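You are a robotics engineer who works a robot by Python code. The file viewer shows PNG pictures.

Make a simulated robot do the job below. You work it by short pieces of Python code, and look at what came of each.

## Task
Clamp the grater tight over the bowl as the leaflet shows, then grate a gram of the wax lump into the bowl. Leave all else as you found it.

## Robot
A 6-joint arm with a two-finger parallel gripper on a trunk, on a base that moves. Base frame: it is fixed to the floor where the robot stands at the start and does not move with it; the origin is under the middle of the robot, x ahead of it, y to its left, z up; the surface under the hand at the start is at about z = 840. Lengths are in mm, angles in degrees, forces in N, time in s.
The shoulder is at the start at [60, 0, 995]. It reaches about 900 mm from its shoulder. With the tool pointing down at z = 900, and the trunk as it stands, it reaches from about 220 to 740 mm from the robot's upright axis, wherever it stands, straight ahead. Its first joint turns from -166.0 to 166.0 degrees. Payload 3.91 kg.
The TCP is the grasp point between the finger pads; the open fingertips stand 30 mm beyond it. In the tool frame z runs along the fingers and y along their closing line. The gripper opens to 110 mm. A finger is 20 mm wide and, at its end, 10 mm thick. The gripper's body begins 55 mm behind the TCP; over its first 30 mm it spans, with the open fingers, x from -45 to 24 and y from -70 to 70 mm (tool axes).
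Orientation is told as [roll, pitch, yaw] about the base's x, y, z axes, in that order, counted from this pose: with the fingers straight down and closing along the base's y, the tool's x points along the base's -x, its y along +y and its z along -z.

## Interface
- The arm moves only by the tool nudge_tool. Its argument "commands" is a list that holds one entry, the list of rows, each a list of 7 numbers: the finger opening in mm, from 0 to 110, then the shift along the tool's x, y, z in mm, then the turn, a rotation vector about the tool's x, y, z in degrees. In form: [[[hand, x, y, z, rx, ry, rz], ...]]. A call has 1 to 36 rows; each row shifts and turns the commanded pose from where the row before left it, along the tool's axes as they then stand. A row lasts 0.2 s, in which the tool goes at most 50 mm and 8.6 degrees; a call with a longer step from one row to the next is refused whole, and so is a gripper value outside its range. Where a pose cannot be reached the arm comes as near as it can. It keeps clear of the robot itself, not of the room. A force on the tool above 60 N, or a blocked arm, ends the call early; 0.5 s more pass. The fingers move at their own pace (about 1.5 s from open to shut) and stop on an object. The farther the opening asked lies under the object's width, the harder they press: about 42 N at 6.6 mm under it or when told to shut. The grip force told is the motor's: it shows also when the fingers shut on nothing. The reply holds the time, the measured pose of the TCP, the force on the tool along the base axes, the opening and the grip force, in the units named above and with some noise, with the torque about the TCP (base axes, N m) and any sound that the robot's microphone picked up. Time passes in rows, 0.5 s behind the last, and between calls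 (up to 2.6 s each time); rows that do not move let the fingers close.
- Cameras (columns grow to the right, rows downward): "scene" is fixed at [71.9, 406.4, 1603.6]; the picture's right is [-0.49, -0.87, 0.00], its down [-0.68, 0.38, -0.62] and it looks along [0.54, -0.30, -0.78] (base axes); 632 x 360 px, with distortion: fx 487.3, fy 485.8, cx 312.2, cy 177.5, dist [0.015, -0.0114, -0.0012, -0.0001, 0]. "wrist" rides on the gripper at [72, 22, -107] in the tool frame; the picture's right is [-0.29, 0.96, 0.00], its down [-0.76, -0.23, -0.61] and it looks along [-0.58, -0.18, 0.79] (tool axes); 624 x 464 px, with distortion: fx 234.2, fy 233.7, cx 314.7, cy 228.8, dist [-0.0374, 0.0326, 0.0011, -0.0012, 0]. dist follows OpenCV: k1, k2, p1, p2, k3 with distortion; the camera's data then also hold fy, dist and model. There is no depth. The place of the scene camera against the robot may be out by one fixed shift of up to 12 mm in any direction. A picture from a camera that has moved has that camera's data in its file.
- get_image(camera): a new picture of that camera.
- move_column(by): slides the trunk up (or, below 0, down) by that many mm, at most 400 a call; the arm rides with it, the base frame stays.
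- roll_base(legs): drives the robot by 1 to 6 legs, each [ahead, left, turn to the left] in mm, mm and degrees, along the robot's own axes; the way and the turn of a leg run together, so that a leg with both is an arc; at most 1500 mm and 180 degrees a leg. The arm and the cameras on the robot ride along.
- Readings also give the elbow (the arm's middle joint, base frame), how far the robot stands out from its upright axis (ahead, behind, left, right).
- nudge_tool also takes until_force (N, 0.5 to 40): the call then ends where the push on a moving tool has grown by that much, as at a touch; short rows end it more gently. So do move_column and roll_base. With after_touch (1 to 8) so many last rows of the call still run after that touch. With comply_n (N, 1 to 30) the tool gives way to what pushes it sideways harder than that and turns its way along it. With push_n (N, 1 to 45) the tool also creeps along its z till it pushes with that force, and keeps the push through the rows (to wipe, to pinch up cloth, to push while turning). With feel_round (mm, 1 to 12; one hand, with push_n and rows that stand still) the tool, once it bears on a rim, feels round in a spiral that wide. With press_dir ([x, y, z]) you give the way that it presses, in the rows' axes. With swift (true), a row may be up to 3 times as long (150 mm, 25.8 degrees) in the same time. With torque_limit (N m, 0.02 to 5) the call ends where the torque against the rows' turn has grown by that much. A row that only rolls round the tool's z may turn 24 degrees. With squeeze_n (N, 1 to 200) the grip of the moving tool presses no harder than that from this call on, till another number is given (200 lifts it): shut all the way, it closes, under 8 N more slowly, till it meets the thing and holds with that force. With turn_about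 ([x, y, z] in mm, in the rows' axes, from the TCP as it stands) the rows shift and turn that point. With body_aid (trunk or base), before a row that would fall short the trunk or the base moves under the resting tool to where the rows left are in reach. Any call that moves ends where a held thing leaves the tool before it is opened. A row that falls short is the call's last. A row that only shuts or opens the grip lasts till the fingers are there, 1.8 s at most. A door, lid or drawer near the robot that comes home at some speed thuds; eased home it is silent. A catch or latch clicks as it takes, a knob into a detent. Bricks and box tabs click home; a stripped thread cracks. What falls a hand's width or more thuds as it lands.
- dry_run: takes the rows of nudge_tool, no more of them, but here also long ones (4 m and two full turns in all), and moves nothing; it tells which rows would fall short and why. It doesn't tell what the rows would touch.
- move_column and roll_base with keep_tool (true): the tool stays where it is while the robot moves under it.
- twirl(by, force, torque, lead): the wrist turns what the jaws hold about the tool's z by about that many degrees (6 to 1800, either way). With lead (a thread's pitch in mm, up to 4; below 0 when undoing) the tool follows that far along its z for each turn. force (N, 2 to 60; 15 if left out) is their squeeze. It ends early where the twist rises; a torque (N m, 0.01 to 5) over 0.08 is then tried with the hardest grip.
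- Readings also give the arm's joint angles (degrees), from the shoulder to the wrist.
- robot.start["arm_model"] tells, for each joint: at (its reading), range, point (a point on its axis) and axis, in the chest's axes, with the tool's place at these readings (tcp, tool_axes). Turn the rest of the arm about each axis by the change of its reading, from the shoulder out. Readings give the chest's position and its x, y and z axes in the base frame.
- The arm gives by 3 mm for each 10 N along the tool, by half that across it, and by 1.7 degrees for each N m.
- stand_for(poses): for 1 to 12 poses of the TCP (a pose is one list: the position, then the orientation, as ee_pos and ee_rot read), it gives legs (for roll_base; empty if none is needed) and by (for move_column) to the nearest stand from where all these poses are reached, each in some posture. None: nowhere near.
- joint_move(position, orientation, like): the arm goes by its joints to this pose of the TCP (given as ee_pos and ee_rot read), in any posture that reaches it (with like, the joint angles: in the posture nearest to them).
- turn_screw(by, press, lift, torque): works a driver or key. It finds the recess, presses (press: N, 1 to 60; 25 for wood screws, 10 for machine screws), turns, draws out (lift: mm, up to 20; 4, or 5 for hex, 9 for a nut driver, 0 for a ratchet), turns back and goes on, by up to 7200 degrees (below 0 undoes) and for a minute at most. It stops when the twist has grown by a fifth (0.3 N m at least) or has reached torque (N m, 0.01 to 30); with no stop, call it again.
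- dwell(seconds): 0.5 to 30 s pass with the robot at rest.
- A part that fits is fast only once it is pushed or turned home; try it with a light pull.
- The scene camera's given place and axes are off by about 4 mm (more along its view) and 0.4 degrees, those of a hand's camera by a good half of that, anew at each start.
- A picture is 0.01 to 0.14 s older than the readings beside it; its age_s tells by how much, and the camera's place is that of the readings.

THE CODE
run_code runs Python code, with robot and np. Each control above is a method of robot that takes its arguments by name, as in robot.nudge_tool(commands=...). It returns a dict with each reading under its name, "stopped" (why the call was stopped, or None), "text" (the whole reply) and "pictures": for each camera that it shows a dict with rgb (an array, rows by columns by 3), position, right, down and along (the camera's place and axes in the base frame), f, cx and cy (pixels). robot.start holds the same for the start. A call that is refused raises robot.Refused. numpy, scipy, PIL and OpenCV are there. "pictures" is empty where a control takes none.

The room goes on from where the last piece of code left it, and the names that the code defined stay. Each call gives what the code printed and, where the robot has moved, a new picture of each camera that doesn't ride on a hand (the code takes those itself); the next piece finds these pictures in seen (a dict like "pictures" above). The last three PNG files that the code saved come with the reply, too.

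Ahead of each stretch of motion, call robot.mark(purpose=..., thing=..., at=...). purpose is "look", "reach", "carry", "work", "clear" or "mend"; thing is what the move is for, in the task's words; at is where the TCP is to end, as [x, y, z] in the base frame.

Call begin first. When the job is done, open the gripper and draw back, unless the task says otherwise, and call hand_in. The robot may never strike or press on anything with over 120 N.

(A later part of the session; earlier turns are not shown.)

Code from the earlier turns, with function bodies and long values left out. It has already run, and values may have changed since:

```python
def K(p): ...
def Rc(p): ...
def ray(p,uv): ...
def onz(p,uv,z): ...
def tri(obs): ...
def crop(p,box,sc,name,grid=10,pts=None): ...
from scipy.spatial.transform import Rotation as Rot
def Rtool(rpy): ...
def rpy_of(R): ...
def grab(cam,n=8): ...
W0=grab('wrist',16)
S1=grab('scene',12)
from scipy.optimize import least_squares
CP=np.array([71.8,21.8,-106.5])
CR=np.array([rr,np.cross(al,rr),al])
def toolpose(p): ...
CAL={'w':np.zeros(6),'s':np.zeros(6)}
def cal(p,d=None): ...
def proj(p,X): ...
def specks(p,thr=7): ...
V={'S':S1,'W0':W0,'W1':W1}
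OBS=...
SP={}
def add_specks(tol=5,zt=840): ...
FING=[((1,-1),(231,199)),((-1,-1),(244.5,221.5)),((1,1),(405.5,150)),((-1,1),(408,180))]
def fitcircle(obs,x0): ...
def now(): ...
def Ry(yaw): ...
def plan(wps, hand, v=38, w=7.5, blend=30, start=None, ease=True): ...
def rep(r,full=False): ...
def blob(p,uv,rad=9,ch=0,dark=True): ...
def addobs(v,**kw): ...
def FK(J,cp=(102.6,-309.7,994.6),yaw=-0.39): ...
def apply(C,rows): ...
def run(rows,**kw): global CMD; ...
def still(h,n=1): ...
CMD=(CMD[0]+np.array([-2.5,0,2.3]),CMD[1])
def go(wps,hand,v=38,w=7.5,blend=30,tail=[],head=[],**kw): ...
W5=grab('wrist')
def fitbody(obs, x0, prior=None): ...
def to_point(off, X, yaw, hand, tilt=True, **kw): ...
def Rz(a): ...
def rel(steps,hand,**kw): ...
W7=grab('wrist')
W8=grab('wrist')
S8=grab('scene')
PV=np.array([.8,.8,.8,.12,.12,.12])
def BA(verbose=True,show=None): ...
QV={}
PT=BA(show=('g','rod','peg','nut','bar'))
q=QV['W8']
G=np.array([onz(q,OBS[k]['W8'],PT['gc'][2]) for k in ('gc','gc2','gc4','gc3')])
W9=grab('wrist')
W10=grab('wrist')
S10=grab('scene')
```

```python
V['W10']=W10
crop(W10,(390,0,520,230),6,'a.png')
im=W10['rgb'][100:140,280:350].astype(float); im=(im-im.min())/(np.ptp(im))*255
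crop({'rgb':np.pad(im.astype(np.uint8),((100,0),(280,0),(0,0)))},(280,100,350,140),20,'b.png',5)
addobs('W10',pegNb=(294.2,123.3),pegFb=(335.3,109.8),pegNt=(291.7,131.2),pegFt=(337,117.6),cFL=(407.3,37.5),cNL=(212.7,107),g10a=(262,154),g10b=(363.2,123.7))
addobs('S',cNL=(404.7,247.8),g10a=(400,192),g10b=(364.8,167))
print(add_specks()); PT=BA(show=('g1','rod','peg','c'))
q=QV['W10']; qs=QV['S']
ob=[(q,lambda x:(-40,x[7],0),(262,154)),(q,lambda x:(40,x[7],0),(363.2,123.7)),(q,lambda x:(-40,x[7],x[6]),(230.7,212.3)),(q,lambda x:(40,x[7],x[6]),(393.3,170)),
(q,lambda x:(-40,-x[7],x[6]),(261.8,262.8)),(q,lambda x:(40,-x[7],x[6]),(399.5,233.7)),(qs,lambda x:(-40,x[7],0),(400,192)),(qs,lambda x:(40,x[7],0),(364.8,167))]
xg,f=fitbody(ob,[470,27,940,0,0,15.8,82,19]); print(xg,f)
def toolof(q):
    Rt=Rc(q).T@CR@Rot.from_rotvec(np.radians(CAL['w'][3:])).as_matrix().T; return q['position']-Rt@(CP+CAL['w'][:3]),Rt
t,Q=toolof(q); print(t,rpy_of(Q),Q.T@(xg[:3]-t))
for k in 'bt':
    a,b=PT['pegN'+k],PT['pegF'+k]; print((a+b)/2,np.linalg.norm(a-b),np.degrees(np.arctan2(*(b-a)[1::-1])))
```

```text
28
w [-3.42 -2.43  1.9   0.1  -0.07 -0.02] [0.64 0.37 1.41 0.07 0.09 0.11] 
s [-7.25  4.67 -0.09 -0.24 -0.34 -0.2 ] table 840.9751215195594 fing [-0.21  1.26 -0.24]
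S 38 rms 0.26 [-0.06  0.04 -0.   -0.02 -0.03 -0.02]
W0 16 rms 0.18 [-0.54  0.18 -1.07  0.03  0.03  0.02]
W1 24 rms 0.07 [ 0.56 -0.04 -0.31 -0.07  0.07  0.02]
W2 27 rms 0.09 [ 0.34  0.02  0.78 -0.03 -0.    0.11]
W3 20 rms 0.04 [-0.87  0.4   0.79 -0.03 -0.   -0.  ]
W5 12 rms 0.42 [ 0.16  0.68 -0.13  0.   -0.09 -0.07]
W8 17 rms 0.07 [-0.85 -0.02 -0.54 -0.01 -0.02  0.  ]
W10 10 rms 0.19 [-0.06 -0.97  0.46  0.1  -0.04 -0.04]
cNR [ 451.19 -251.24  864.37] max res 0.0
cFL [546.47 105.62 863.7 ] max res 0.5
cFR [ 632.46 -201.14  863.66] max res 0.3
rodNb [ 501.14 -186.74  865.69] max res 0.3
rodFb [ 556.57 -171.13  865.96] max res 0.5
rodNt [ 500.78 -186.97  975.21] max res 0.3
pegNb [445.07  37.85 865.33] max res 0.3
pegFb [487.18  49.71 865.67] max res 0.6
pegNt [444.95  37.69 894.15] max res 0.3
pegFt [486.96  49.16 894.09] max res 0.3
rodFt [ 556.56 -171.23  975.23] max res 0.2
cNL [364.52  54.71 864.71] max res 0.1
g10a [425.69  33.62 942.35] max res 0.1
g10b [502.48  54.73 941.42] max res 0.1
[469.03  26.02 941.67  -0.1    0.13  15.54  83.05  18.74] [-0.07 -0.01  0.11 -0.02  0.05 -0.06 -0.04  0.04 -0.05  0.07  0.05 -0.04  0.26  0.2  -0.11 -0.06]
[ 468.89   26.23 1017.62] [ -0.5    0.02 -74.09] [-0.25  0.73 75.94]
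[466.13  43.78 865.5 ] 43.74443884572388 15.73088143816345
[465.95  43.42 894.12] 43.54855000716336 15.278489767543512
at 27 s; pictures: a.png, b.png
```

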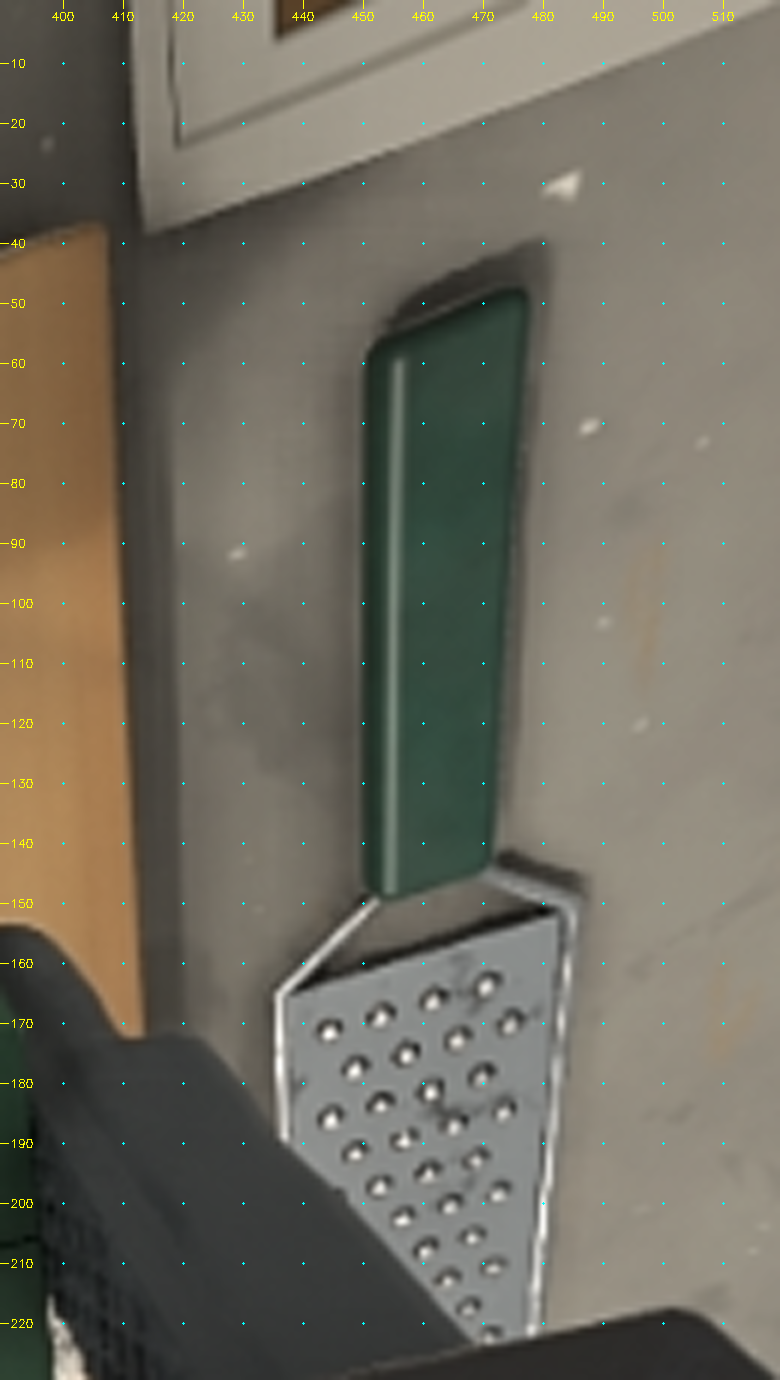

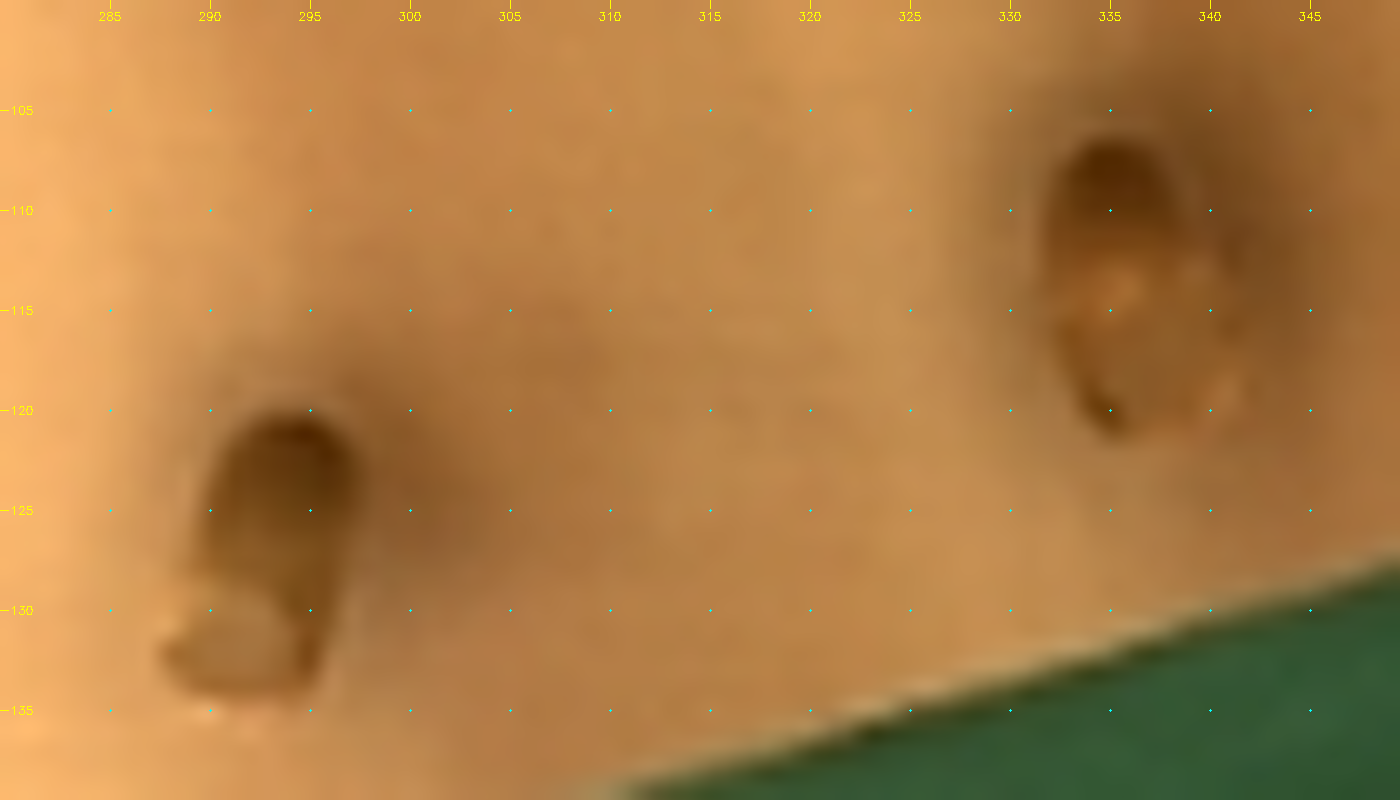

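```python
offG=np.array([-0.25,0.73,75.94])
r=rel([(-2.95,17.55,-6,0.1),(0,0,-36)],70,v=16,blend=6)
p,Q=now(); print(p+Q@offG)
r=rel([(0,0,-37.5)],70,v=3.5,until_force=6)
p,Q=now(); print(p+Q@offG)
W11=grab('wrist'); crop(W11,(0,0,624,464),2,'w.png',50)
```

```text
t 29.0 pose [465.94  45.76 974.92] [ -0.33   0.09 -74.12] F [0.3, -0.5, -2.1] M [-0.02, 0.02, -0.01] open 79.8 grip 41.0 stop None J [-49.7, 31.0, 0.0, 78.8, 0.3, 70.4, 123.3] {"joints allow a turn about the tool's z of": [40.0, -290.0]}
   minus cmd [ 0.39 -0.29 -1.08] [-0.01  0.34 -0.02]
[466.26  45.7  898.97]
t 32.1 pose [468.62  43.81 941.31] [ -0.23  -0.19 -74.  ] F [-0.8, -0.8, -1.9] M [-0.05, 0.05, 0.05] open 79.8 grip 41.6 stop stopped in row 13: the force on the tool changed by as much as was asked; the commanded pose now lies on the row's line, as far along as the tool got J [-49.7, 33.5, 0.0, 81.4, 0.2, 65.3, 123.2] {"joints allow a turn about the tool's z of": [40.0, -290.0], 'stopped in row 13': "the force on the tool changed by as much as was asked; the commanded pose now lies on the row's line, as far along as the tool got"}
   minus cmd [ 3.07 -2.24  2.81] [-0.24  0.17  0.1 ]
[469.17  43.45 865.36]
at 32 s; pictures: scene, w.png
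```

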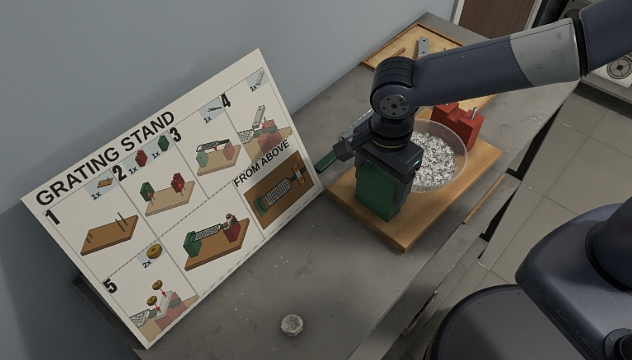

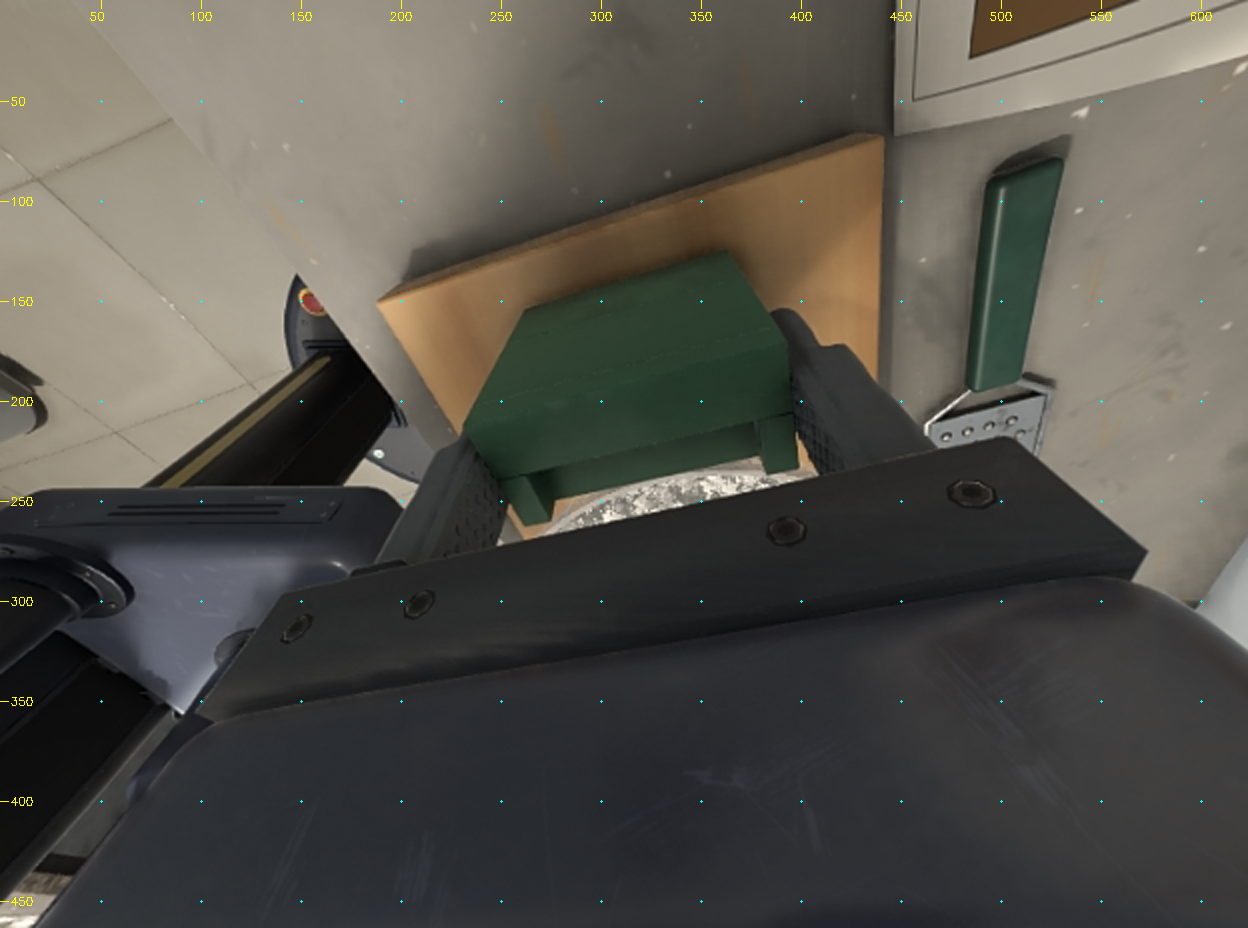

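```python
CMD=(np.array([CMD[0][0],CMD[0][1],942.3]),CMD[1])
V['W11']=W11; V['W7']=W7; SP['W7']=[]
crop(W11,(430,50,560,240),7,'a.png'); crop(W7,(460,0,610,150),8,'b.png'); crop(S1,(305,90,415,185),13,'c.png')
```

```text
at 32 s; pictures: a.png, b.png, c.png
```

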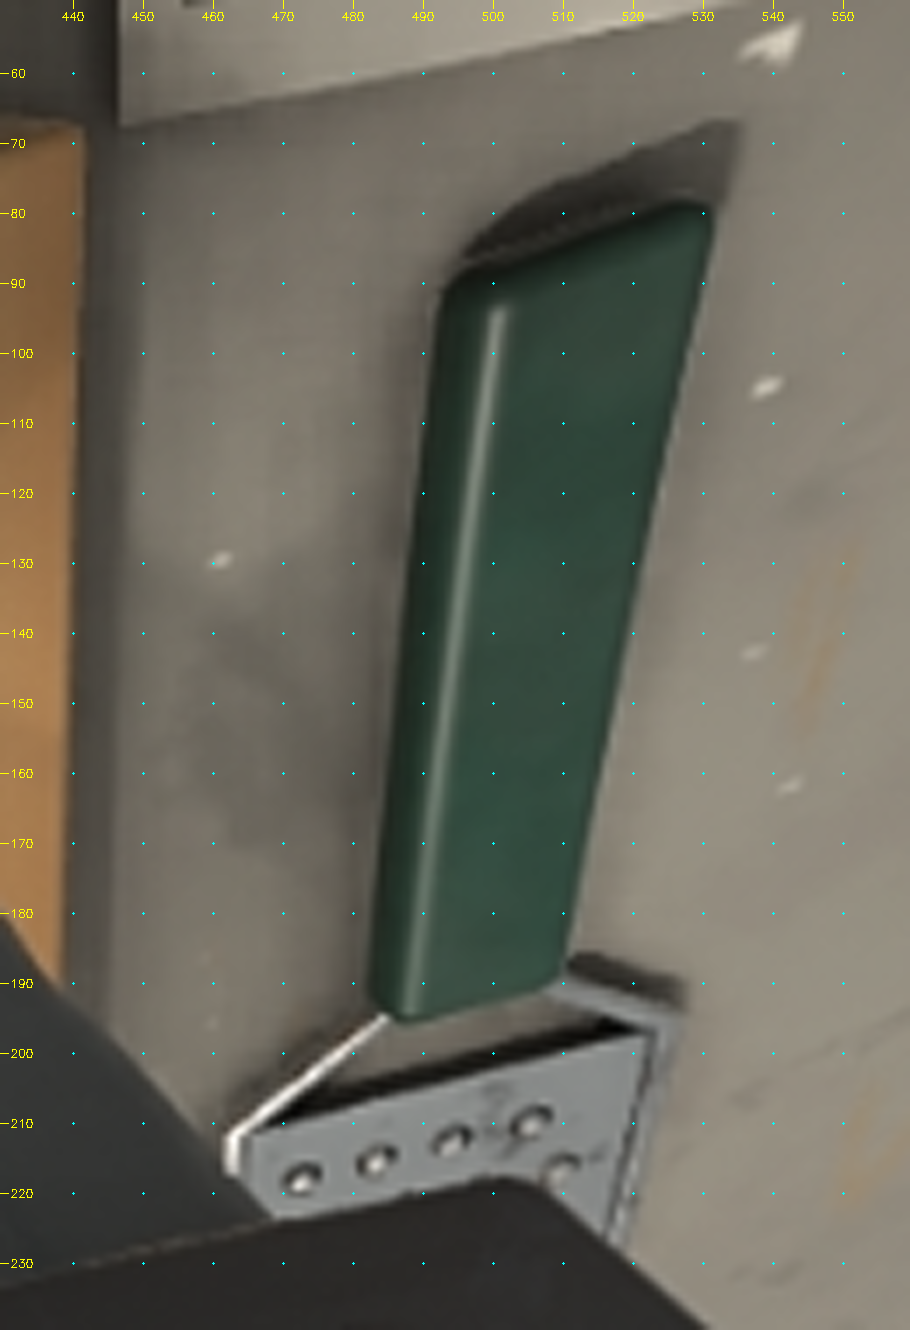

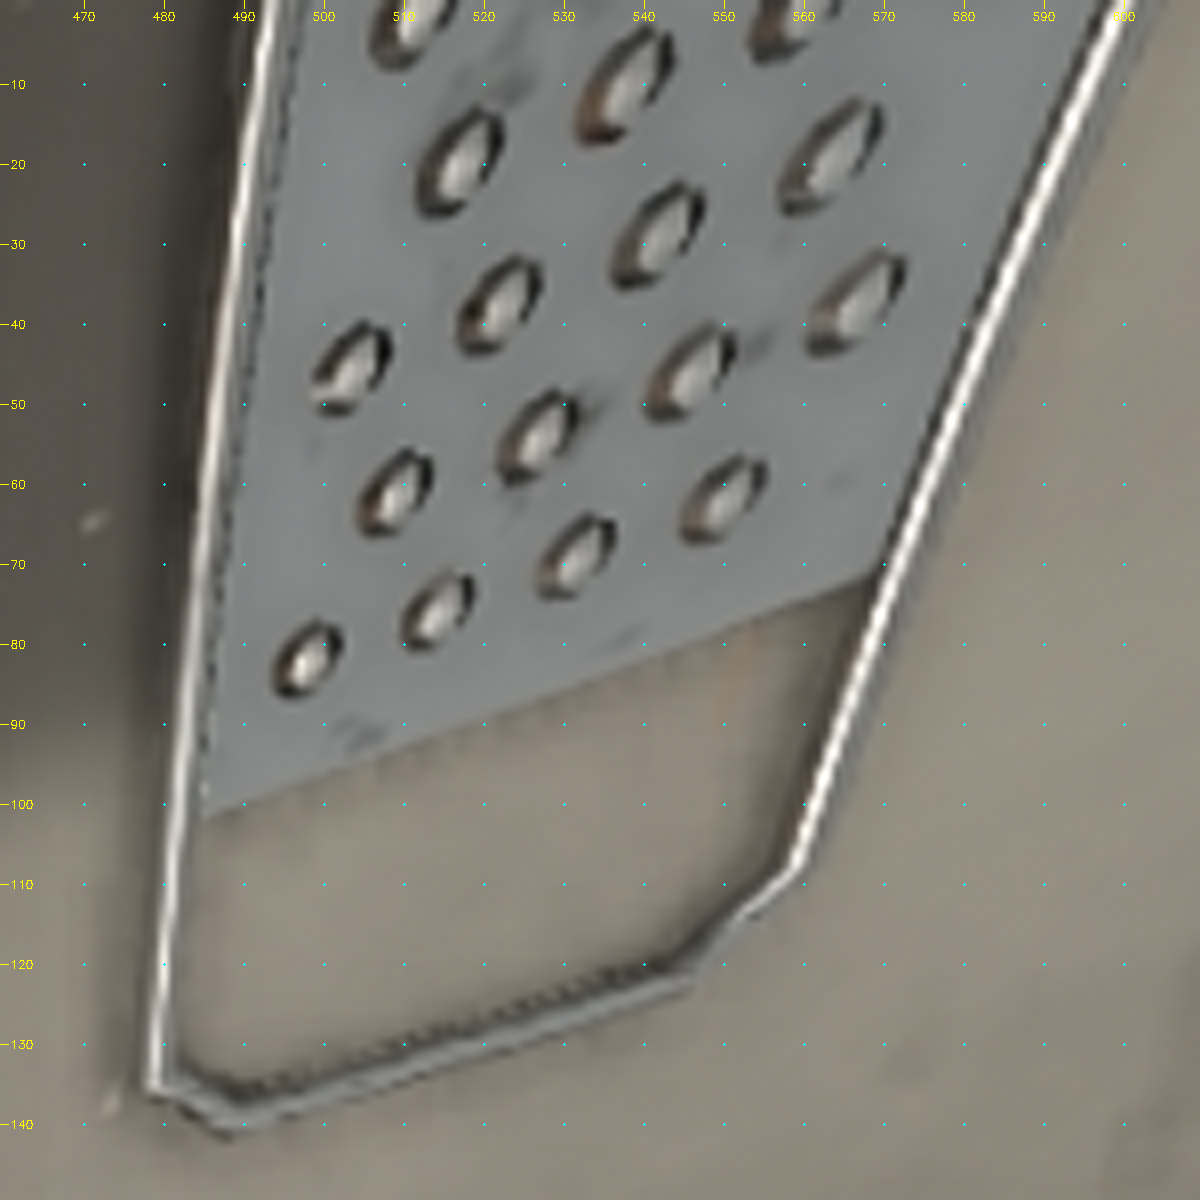

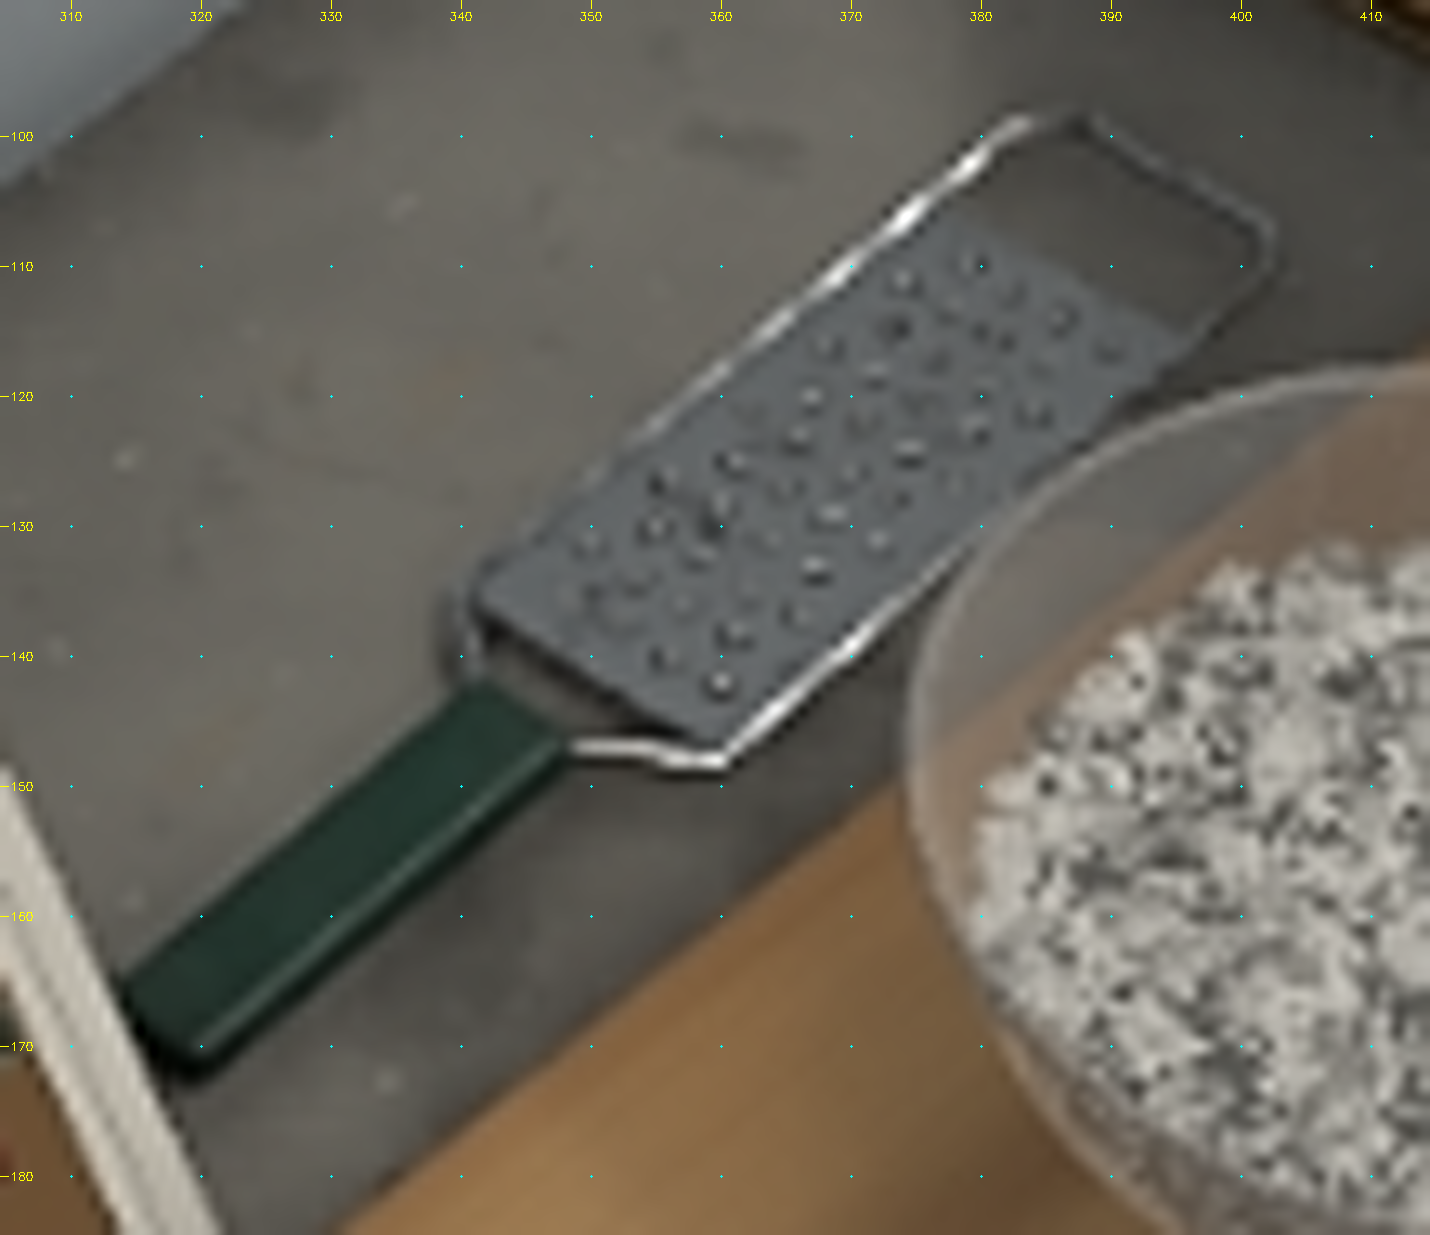

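```python
addobs('W11',qa=(463,212.3),qb=(525.3,195.7),qt=(472.8,218.3),qh1=(501,93.5),qh2=(488,194.5),lf=(446.3,67.7),cNL=(188.5,151))
addobs('W10',qa=(436.3,165),qb=(485,150),qt=(444.5,171.3),qh1=(456,59),qh2=(454.3,148.3),lf=(413.5,38.7))
addobs('S',qa=(360,148.2),qb=(340.3,134.7),qt=(360,142.2),qh1=(320,170),qh2=(347,146.8),lf=(323.5,189),ql=(402.3,110.3),ql2=(402,106.8),qp=(395.8,115.7))
addobs('W7',ql=(479.3,135),ql2=(488.5,139.8),qp=(484,102.3),cFR=(438,178.5)); del OBS['cFR']['W7']
addobs('W1',ql=(529,165.7),ql2=(522.5,174),qp=(553.5,154.7),ql3=(527,196.5)); addobs('W7',ql3=(546,122))
SP['W7']=[(471,64.8)]
print(add_specks()); PT=BA(show=('q','lf','rod','peg'))
print(onz(QV['W7'],(559.3,108.3),PT['ql'][2]))
for v,L in (('W10',[(450.3,60),(477.7,50),(450,146),(471.7,143),(464,51.5),(462,147.5)]),('W11',[(492.7,92),(531.5,82),(482,190),(510.3,188),(512,82.5),(498,193.5)])):
    print(np.array([onz(QV[v],uv,z) for uv,z in zip(L,(844,851,844,851,848,852))]))
```

```text
42
w [-3.42 -2.36  1.66  0.14 -0.06 -0.06] [0.6  0.36 1.36 0.07 0.09 0.11] 
s [-6.81  4.31 -0.32 -0.24 -0.34 -0.19] table 842.0772710785917 fing [-0.21  1.29 -0.4 ]
S 48 rms 0.28 [-0.02 -0.04 -0.02 -0.02 -0.03 -0.02]
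W0 17 rms 0.20 [-0.65  0.38 -1.6   0.    0.02  0.04]
W1 30 rms 0.11 [ 0.12  0.17 -0.35 -0.11  0.1   0.01]
W2 28 rms 0.09 [ 0.17  0.3   0.61 -0.03  0.02  0.07]
W3 20 rms 0.06 [-0.81  0.55  0.46 -0.06 -0.04 -0.05]
W5 12 rms 0.43 [ 0.16  0.91 -0.04 -0.01 -0.09 -0.07]
W8 18 rms 0.07 [-0.49  0.   -0.67 -0.   -0.02 -0.03]
W10 27 rms 0.20 [-0.33 -0.8   0.71  0.09  0.01  0.01]
W11 19 rms 0.20 [ 1.14 -1.57  0.38  0.21  0.01  0.03]
W7 4 rms 0.10 [-0.31 -0.24 -0.17 -0.   -0.04  0.01]
rodNb [ 501.35 -186.6   866.16] max res 0.3
rodFb [ 556.66 -170.94  866.36] max res 0.7
rodNt [ 501.   -186.84  975.72] max res 0.3
pegNb [445.17  38.05 866.  ] max res 0.3
pegFb [487.19  49.89 866.4 ] max res 0.6
pegNt [445.05  37.89 894.84] max res 0.3
pegFt [486.97  49.33 894.85] max res 0.3
rodFt [ 556.71 -171.02  975.74] max res 0.2
qa [613.04 -15.55 849.3 ] max res 0.5
qb [659.98   5.01 855.06] max res 0.9
qt [625.36 -23.05 850.2 ] max res 0.3
qh1 [598.77  89.14 852.96] max res 0.3
qh2 [626.93   6.07 852.  ] max res 0.7
lf [557.99 104.87 846.14] max res 0.3
ql [ 665.4  -164.22  844.26] max res 0.2
ql2 [ 675.61 -168.78  843.57] max res 0.5
qp [ 658.79 -139.96  843.91] max res 0.4
ql3 [ 714.51 -155.58  843.68] max res 0.2
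[ 717.41 -145.99  844.26]
[[597.91  88.48 844.  ]
 [616.78  95.13 851.  ]
 [625.48   6.   844.  ]
 [645.15  11.47 851.  ]
 [606.39  94.51 848.  ]
 [635.38   6.78 852.  ]]
[[598.37  88.93 844.  ]
 [617.24  94.82 851.  ]
 [625.75   6.37 844.  ]
 [645.35  12.02 851.  ]
 [606.4   94.83 848.  ]
 [635.94   6.89 852.  ]]
at 32 s; pictures: none, as the robot has not moved
```

```python
def intool(p,uv,z=None,x=None):
    q=cal(p); t,Q=toolpose(p); o=Q.T@(q['position']-t); d=Q.T@ray(q,uv)
    return o+d*((z-o[2])/d[2] if z is not None else (x-o[0])/d[0])
print('rail',intool(W11,(143,296),z=-55),intool(W11,(504,217.5),z=-55))
for uv in [(396.5,205.8),(248,240),(262,236.7),(376.5,209.8),(275,260.3),(383,237.2),(261.8,262.8),(230.7,212.3)]: print(intool(W10,uv,z=75.94-83.05))
print('pocket floor',intool(W10,(277,249.7),x=-19),intool(W10,(380,227),x=-19))
print('slot floor',intool(W5,(308.5,239.2),x=-20.6),intool(W5,(285.7,185),x=19.4),intool(W5,(308,251.2),x=-20.6),intool(W5,(348,242.3),x=-20.6))
crop(W7,(0,0,460,180),4,'a.png',20)
def fitcircle(obs,x0):
    def res(x):
        return np.concatenate([[np.linalg.norm(onz(p,uv,x[2])[:2]-x[:2])-x[3] for uv in L] for p,L in obs])
    s=least_squares(res,x0); return s.x,s.fun
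print('bowl',fitcircle([(QV['W0'],[(273.3,190),(372,102),(450.5,161),(300,129.7),(420,115.5),(290,233.7),(322,256)]),(QV['S'],[(374,148),(467,157),(415,117.3),(425,187),(450,130),(390,175.5)]),(QV['W7'],[(265,158.3)]),(QV['W5'],[(270,76.3)])],[495,-70,930,85]))
```

```text
rail [ 20.85 -57.46 -55.  ] [ 21.22  56.73 -55.  ]
[-1.16 40.16 -7.11]
[ -0.13 -39.64  -7.11]
[ -0.2  -31.29  -7.11]
[-0.68 30.38 -7.11]
[-18.88 -31.53  -7.11]
[-19.41  31.36  -7.11]
[-18.57 -39.86  -7.11]
[ 18.88 -39.7   -7.11]
pocket floor [-19.   -31.62   2.23] [-19.    31.66   1.46]
slot floor [-20.6  -11.78   7.37] [ 19.4  -11.37   5.47] [-20.6  -11.82  -3.6 ] [-20.6   12.14  -3.59]
bowl (array([498.12, -67.27, 923.67,  86.69]), array([ 0.01, -0.04, -0.01,  0.94, -0.17, -0.38,  1.33, -1.34, -0.  ,  1.62,  0.55, -2.1 ,  0.11, -0.52, -0.02]))
at 32 s; pictures: a.png
```

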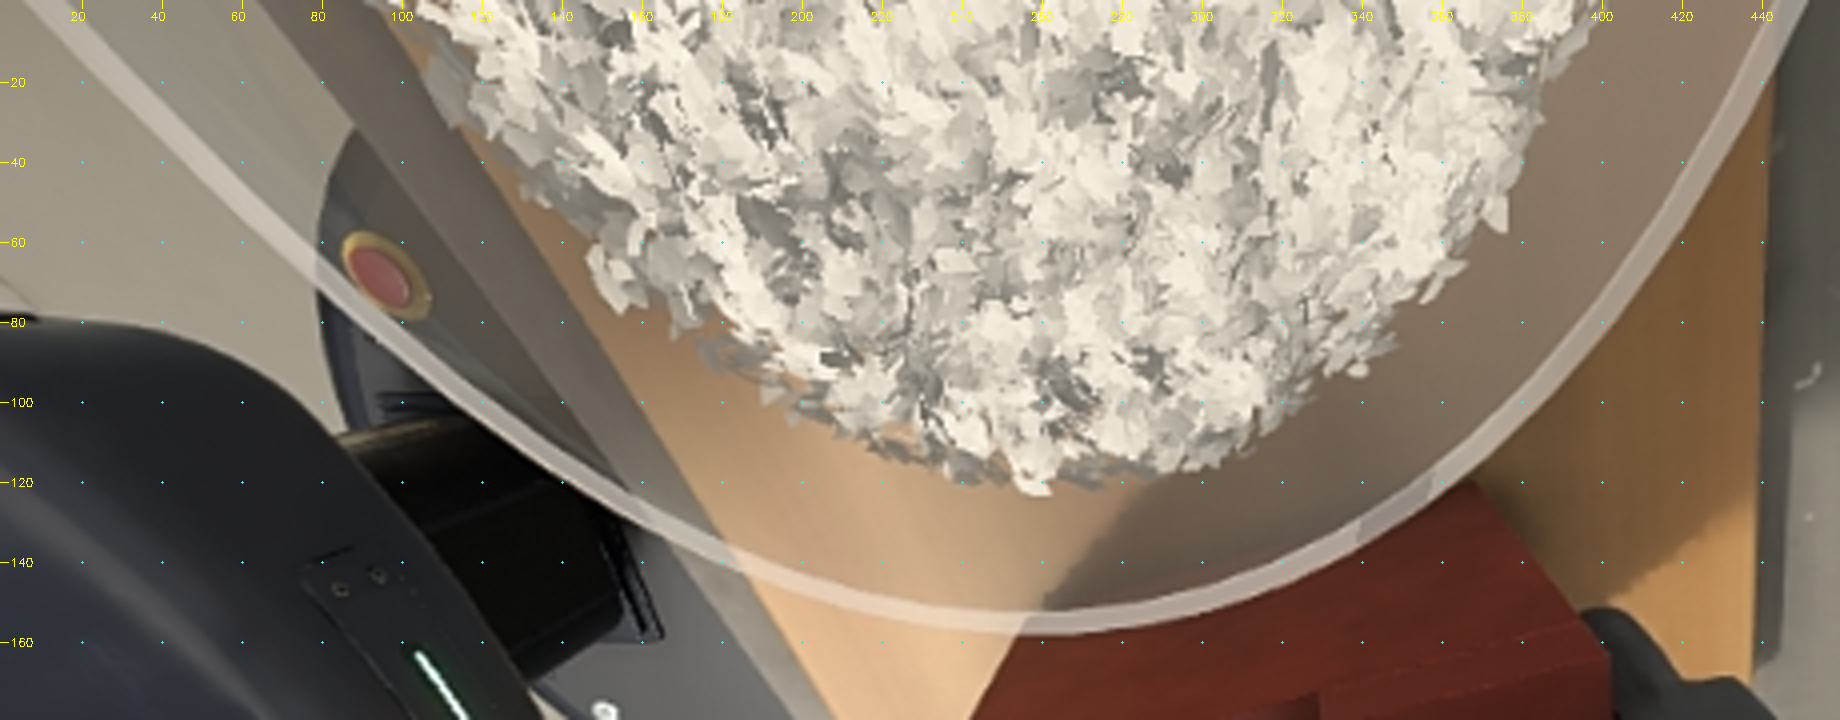

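```python
c=CMD[0]
robot.mark(purpose='clear',thing='green block',at=[float(c[0]),float(c[1]),1000])
r=run(still(100,1))
robot.mark(purpose='reach',thing='grater',at=[631.4,20.2,874])
r=go([([c[0],c[1],1005],CMD[1]),([555,15,1015],17),([631.4,20.2,975],109),([631.4,20.2,905],109)],lambda s:100 if s<0.25 else 48,w=8.4,blend=18)
W12=grab('wrist'); crop(W12,(0,0,624,464),2,'w.png',50); crop(W12,(220,0,420,270),5,'a.png')
```

```text
t 32.9 pose [466.53  44.53 940.37] [ -0.41  -0.18 -73.97] F [0.1, 0.4, -0.3] M [-0.02, 0.0, -0.04] open 100.2 grip 0.1 stop None J [-49.8, 33.7, 0.0, 81.1, 0.2, 65.5, 123.3] {'mean force': [-0.04, -0.32, -0.31], "joints allow a turn about the tool's z of": [40.0, -290.0]}
   minus cmd [ 0.98 -1.52 -1.93] [-0.29  0.35  0.12]
t 38.9 pose [635.77  20.65 900.99] [  0.24  -0.06 108.93] F [0.1, -0.9, 0.2] M [0.01, 0.03, 0.0] open 47.5 grip 0.1 stop None J [-35.4, 51.8, 0.0, 56.7, 0.1, 71.6, -73.9] {"joints allow a turn about the tool's z of": [240.0, -90.0]}
   minus cmd [ 4.37  0.45 -4.01] [-0.02  0.25 -0.07]
at 39 s; pictures: scene, w.png, a.png
```

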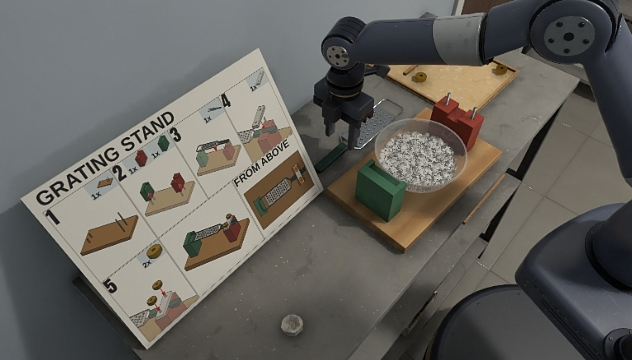

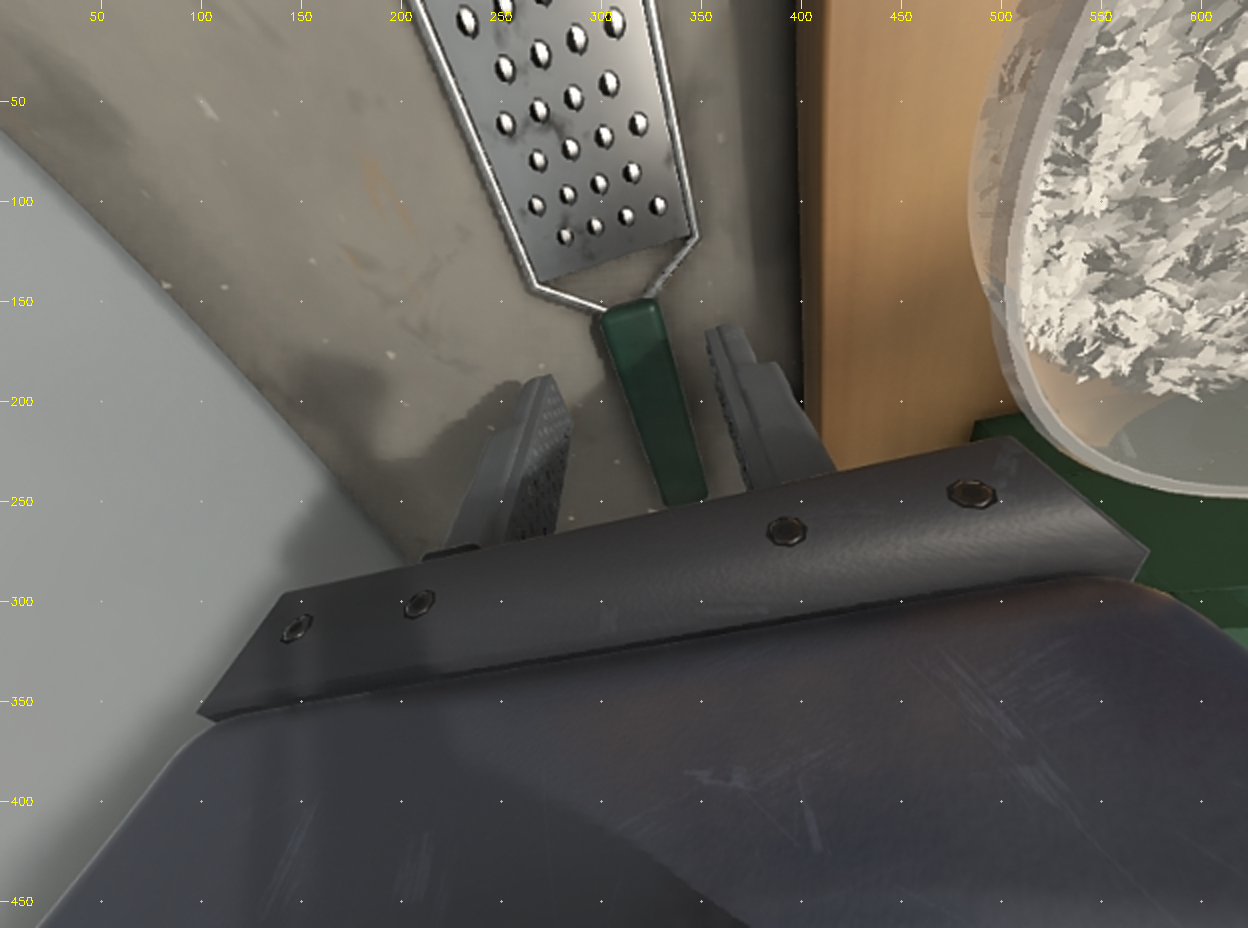

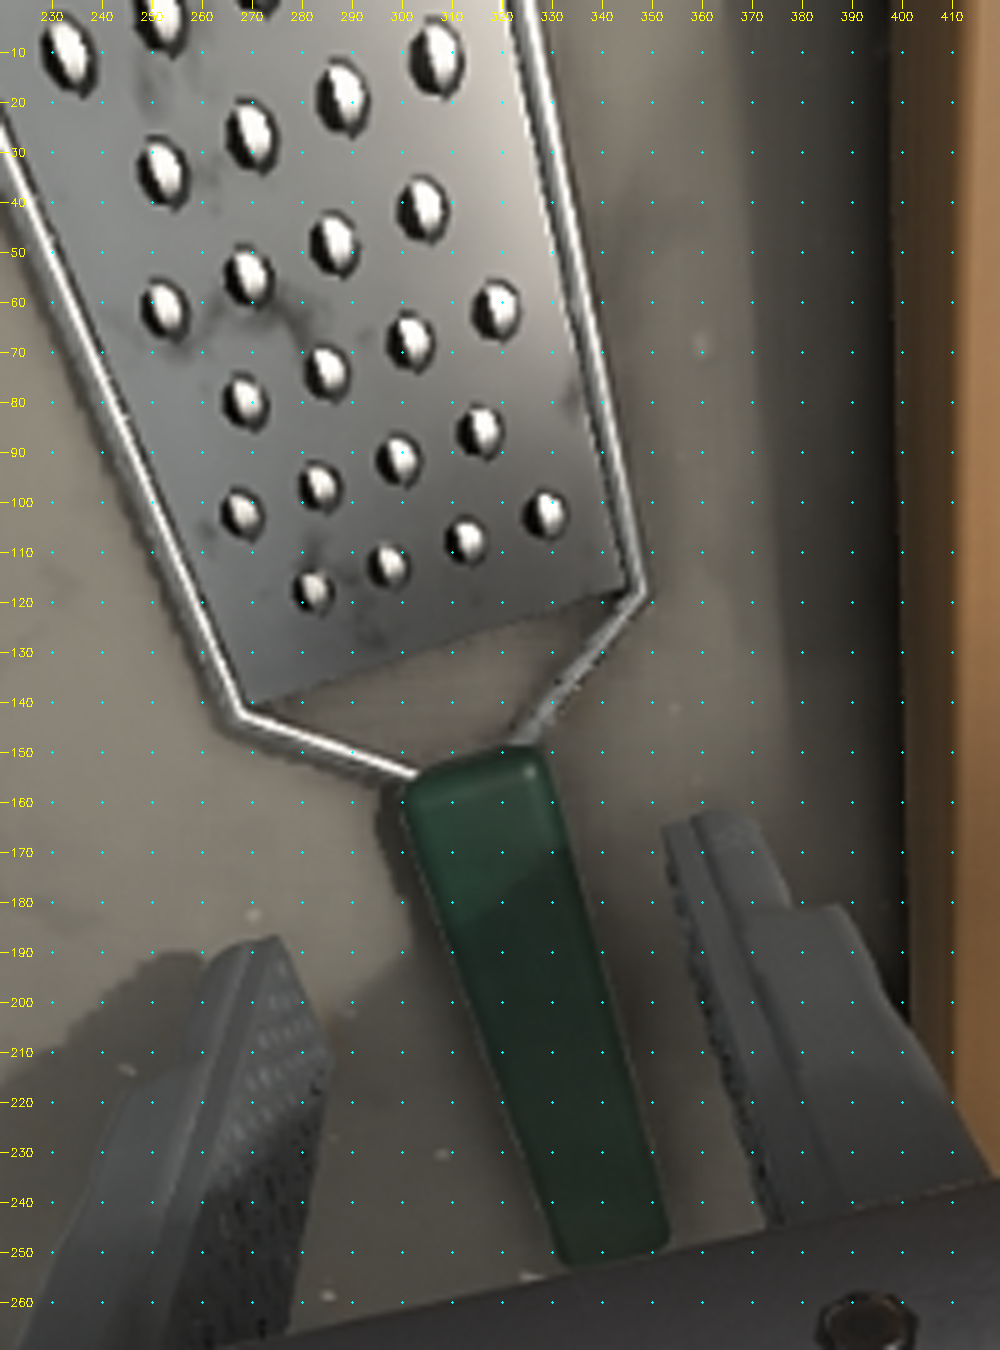

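```python
V['W12']=W12
addobs('W12',qa=(347.5,118.3),qb=(267,142.7),qt=(328.5,102.3))
print(add_specks()); PT=BA(show=('q',))
q=QV['W12']; t,Q=toolof(q); print(t,rpy_of(Q))
H=np.array([onz(q,uv,z) for uv,z in [((300,162),850),((329.3,154),848),((332,250),852),((353.5,246),850),((314,150),846),((347.5,118.3),848),((267,142.7),848),((326,2),846),((219.5,25),846)]]); print(H)
for i in (0,2,5,7): print((H[i]+H[i+1])/2,np.linalg.norm(H[i]-H[i+1]))
```

```text
44
w [-3.49 -2.41  1.35  0.09 -0.05 -0.01] [0.47 0.33 1.26 0.07 0.08 0.1 ] 
s [-7.32  4.01  0.35 -0.16 -0.41 -0.23] table 841.7747593556514 fing [-0.22  1.27 -0.74]
S 48 rms 0.29 [-0.09  0.    0.11 -0.01 -0.03 -0.02]
W0 17 rms 0.19 [-0.97  0.26 -1.16  0.02  0.02  0.05]
W1 28 rms 0.09 [ 0.27  0.14 -0.28 -0.08  0.08  0.01]
W2 27 rms 0.09 [ 0.18  0.06  0.78 -0.05 -0.01  0.08]
W3 20 rms 0.05 [-0.92  0.43  0.71 -0.05 -0.04 -0.04]
W5 12 rms 0.43 [ 0.18  0.81 -0.1  -0.01 -0.08 -0.07]
W8 17 rms 0.07 [-0.68  0.   -0.5  -0.01 -0.02 -0.02]
W10 30 rms 0.19 [-0.25 -0.59  0.57  0.04 -0.03  0.  ]
W11 20 rms 0.17 [ 0.83 -1.2   0.51  0.15  0.09  0.03]
W7 4 rms 0.10 [-0.27 -0.21 -0.14 -0.   -0.04  0.01]
W12 11 rms 0.08 [-0.5   1.16 -1.18 -0.04 -0.05 -0.01]
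qa [615.78 -16.95 846.53] max res 0.8
qb [668.71   0.66 846.22] max res 0.9
qt [628.74 -25.54 846.56] max res 0.3
qh1 [599.52  89.11 853.23] max res 0.2
qh2 [627.71   5.9  852.12] max res 0.7
ql [ 665.63 -164.31  844.54] max res 0.3
ql2 [ 675.83 -168.88  843.86] max res 0.5
qp [ 659.03 -140.03  844.2 ] max res 0.3
ql3 [ 714.77 -155.71  844.  ] max res 0.2
[634.41  20.8  902.21] [  0.28  -0.11 108.94]
[[646.14  12.01 850.  ]
 [626.     6.33 848.  ]
 [617.48  92.36 852.  ]
 [598.25  88.73 850.  ]
 [636.63   4.59 846.  ]
 [616.12 -17.16 848.  ]
 [668.33   0.01 848.  ]
 [633.06 -69.97 846.  ]
 [688.01 -59.25 846.  ]]
[636.07   9.17 849.  ] 21.022728787958467
[607.86  90.54 851.  ] 19.674478763429168
[642.23  -8.57 848.  ] 54.95867178142434
[660.54 -64.61 846.  ] 55.99122745179133
at 39 s; pictures: none, as the robot has not moved
```

```python
CMD=(t.copy(),Rtool([0.15,-0.1,108.95]))
r=go([([631.9,20.3,888],109),([631.9,20.3,873.0],109)],42,v=5,blend=5,until_force=6)
if r['stopped'] is None: r=run(still(8))
W13=grab('wrist'); crop(W13,(0,0,624,464),2,'w.png',50)
```

```text
t 40.9 pose [631.91  19.52 873.01] [  0.39  -0.03 108.79] F [-0.4, 0.5, -0.1] M [-0.01, 0.0, 0.02] open 42.6 grip 0.0 stop None J [-35.5, 53.4, 0.0, 59.2, 0.1, 67.6, -73.8] {"joints allow a turn about the tool's z of": [240.0, -90.0]}
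   minus cmd [ 0.01 -0.78  0.01] [-0.09  0.38 -0.21]
t 41.7 pose [631.05  19.23 873.79] [  0.09  -0.34 108.88] F [0.1, 1.3, 0.3] M [0.01, -0.01, 0.01] open 20.9 grip 42.1 stop None J [-35.4, 53.2, 0.0, 59.6, 0.3, 67.1, -74.0] {'mean force': [0.03, -0.02, 0.06], "joints allow a turn about the tool's z of": [240.0, -90.0]}
   minus cmd [-0.85 -1.07  0.79] [ 0.29  0.19 -0.12]
at 42 s; pictures: scene, w.png
```

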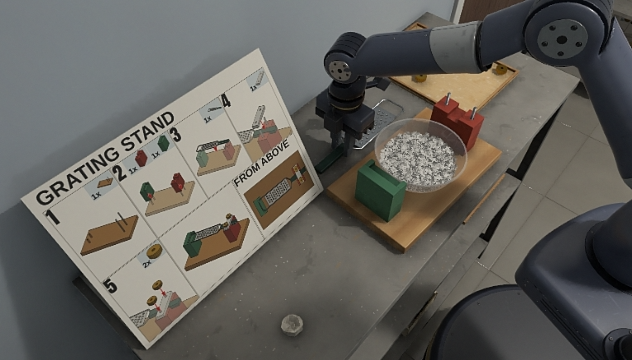

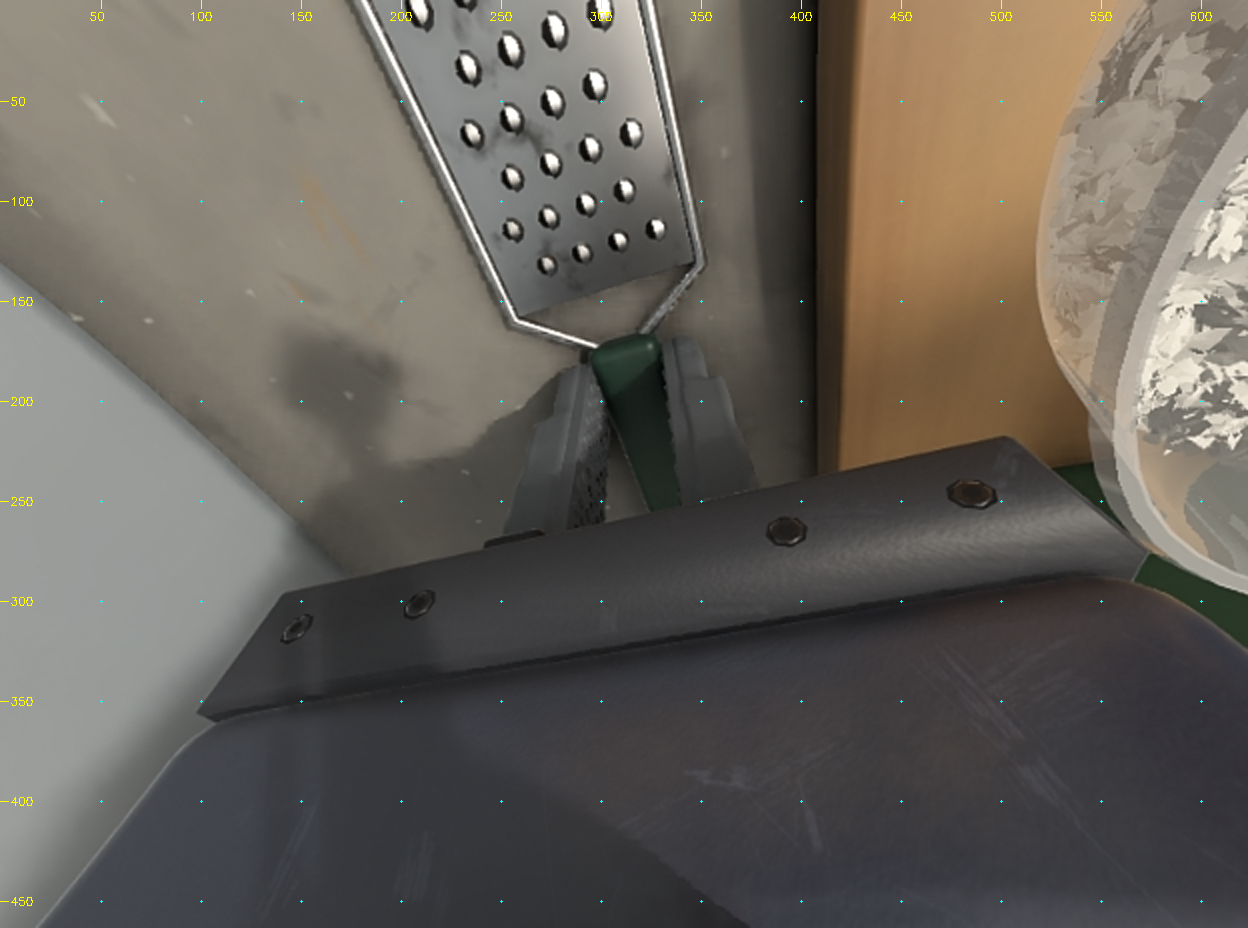

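```python
def tilt(yaw,rx=0,ry=0): return Ry(yaw)@Rot.from_rotvec(np.radians([rx,ry,0])).as_matrix()
robot.mark(purpose='carry',thing='grater onto the two blocks',at=[519.5,-145.6,969])
rows=plan([([631.9,20.3,1040],109),([585,-55,1042],17),([519.5,-145.6,1038],tilt(-74.25,0,1.1)),([519.5,-145.6,995],tilt(-74.25,0,1.1))],8,w=8.0,blend=18,start=CMD)
print(len(rows)); r=run(rows)
W14=grab('wrist'); S14=grab('scene'); crop(W14,(0,0,624,464),2,'w.png',50); crop(W14,(160,0,420,270),5,'a.png'); crop(S14,(340,80,500,230),8,'b.png')
```

```text
31
t 48.4 pose [ 518.53 -149.34  996.31] [  0.04   1.03 -74.27] F [0.0, 0.2, -0.1] M [-0.03, -0.04, -0.01] open 20.8 grip 42.1 stop None J [-24.2, 18.4, 0.0, 92.4, 1.2, 69.0, 97.7] {"joints allow a turn about the tool's z of": [70.0, -270.0]}
   minus cmd [-0.97 -3.74  1.31] [-0.05 -0.06 -0.03]
at 48 s; pictures: scene, w.png, a.png, b.png
```

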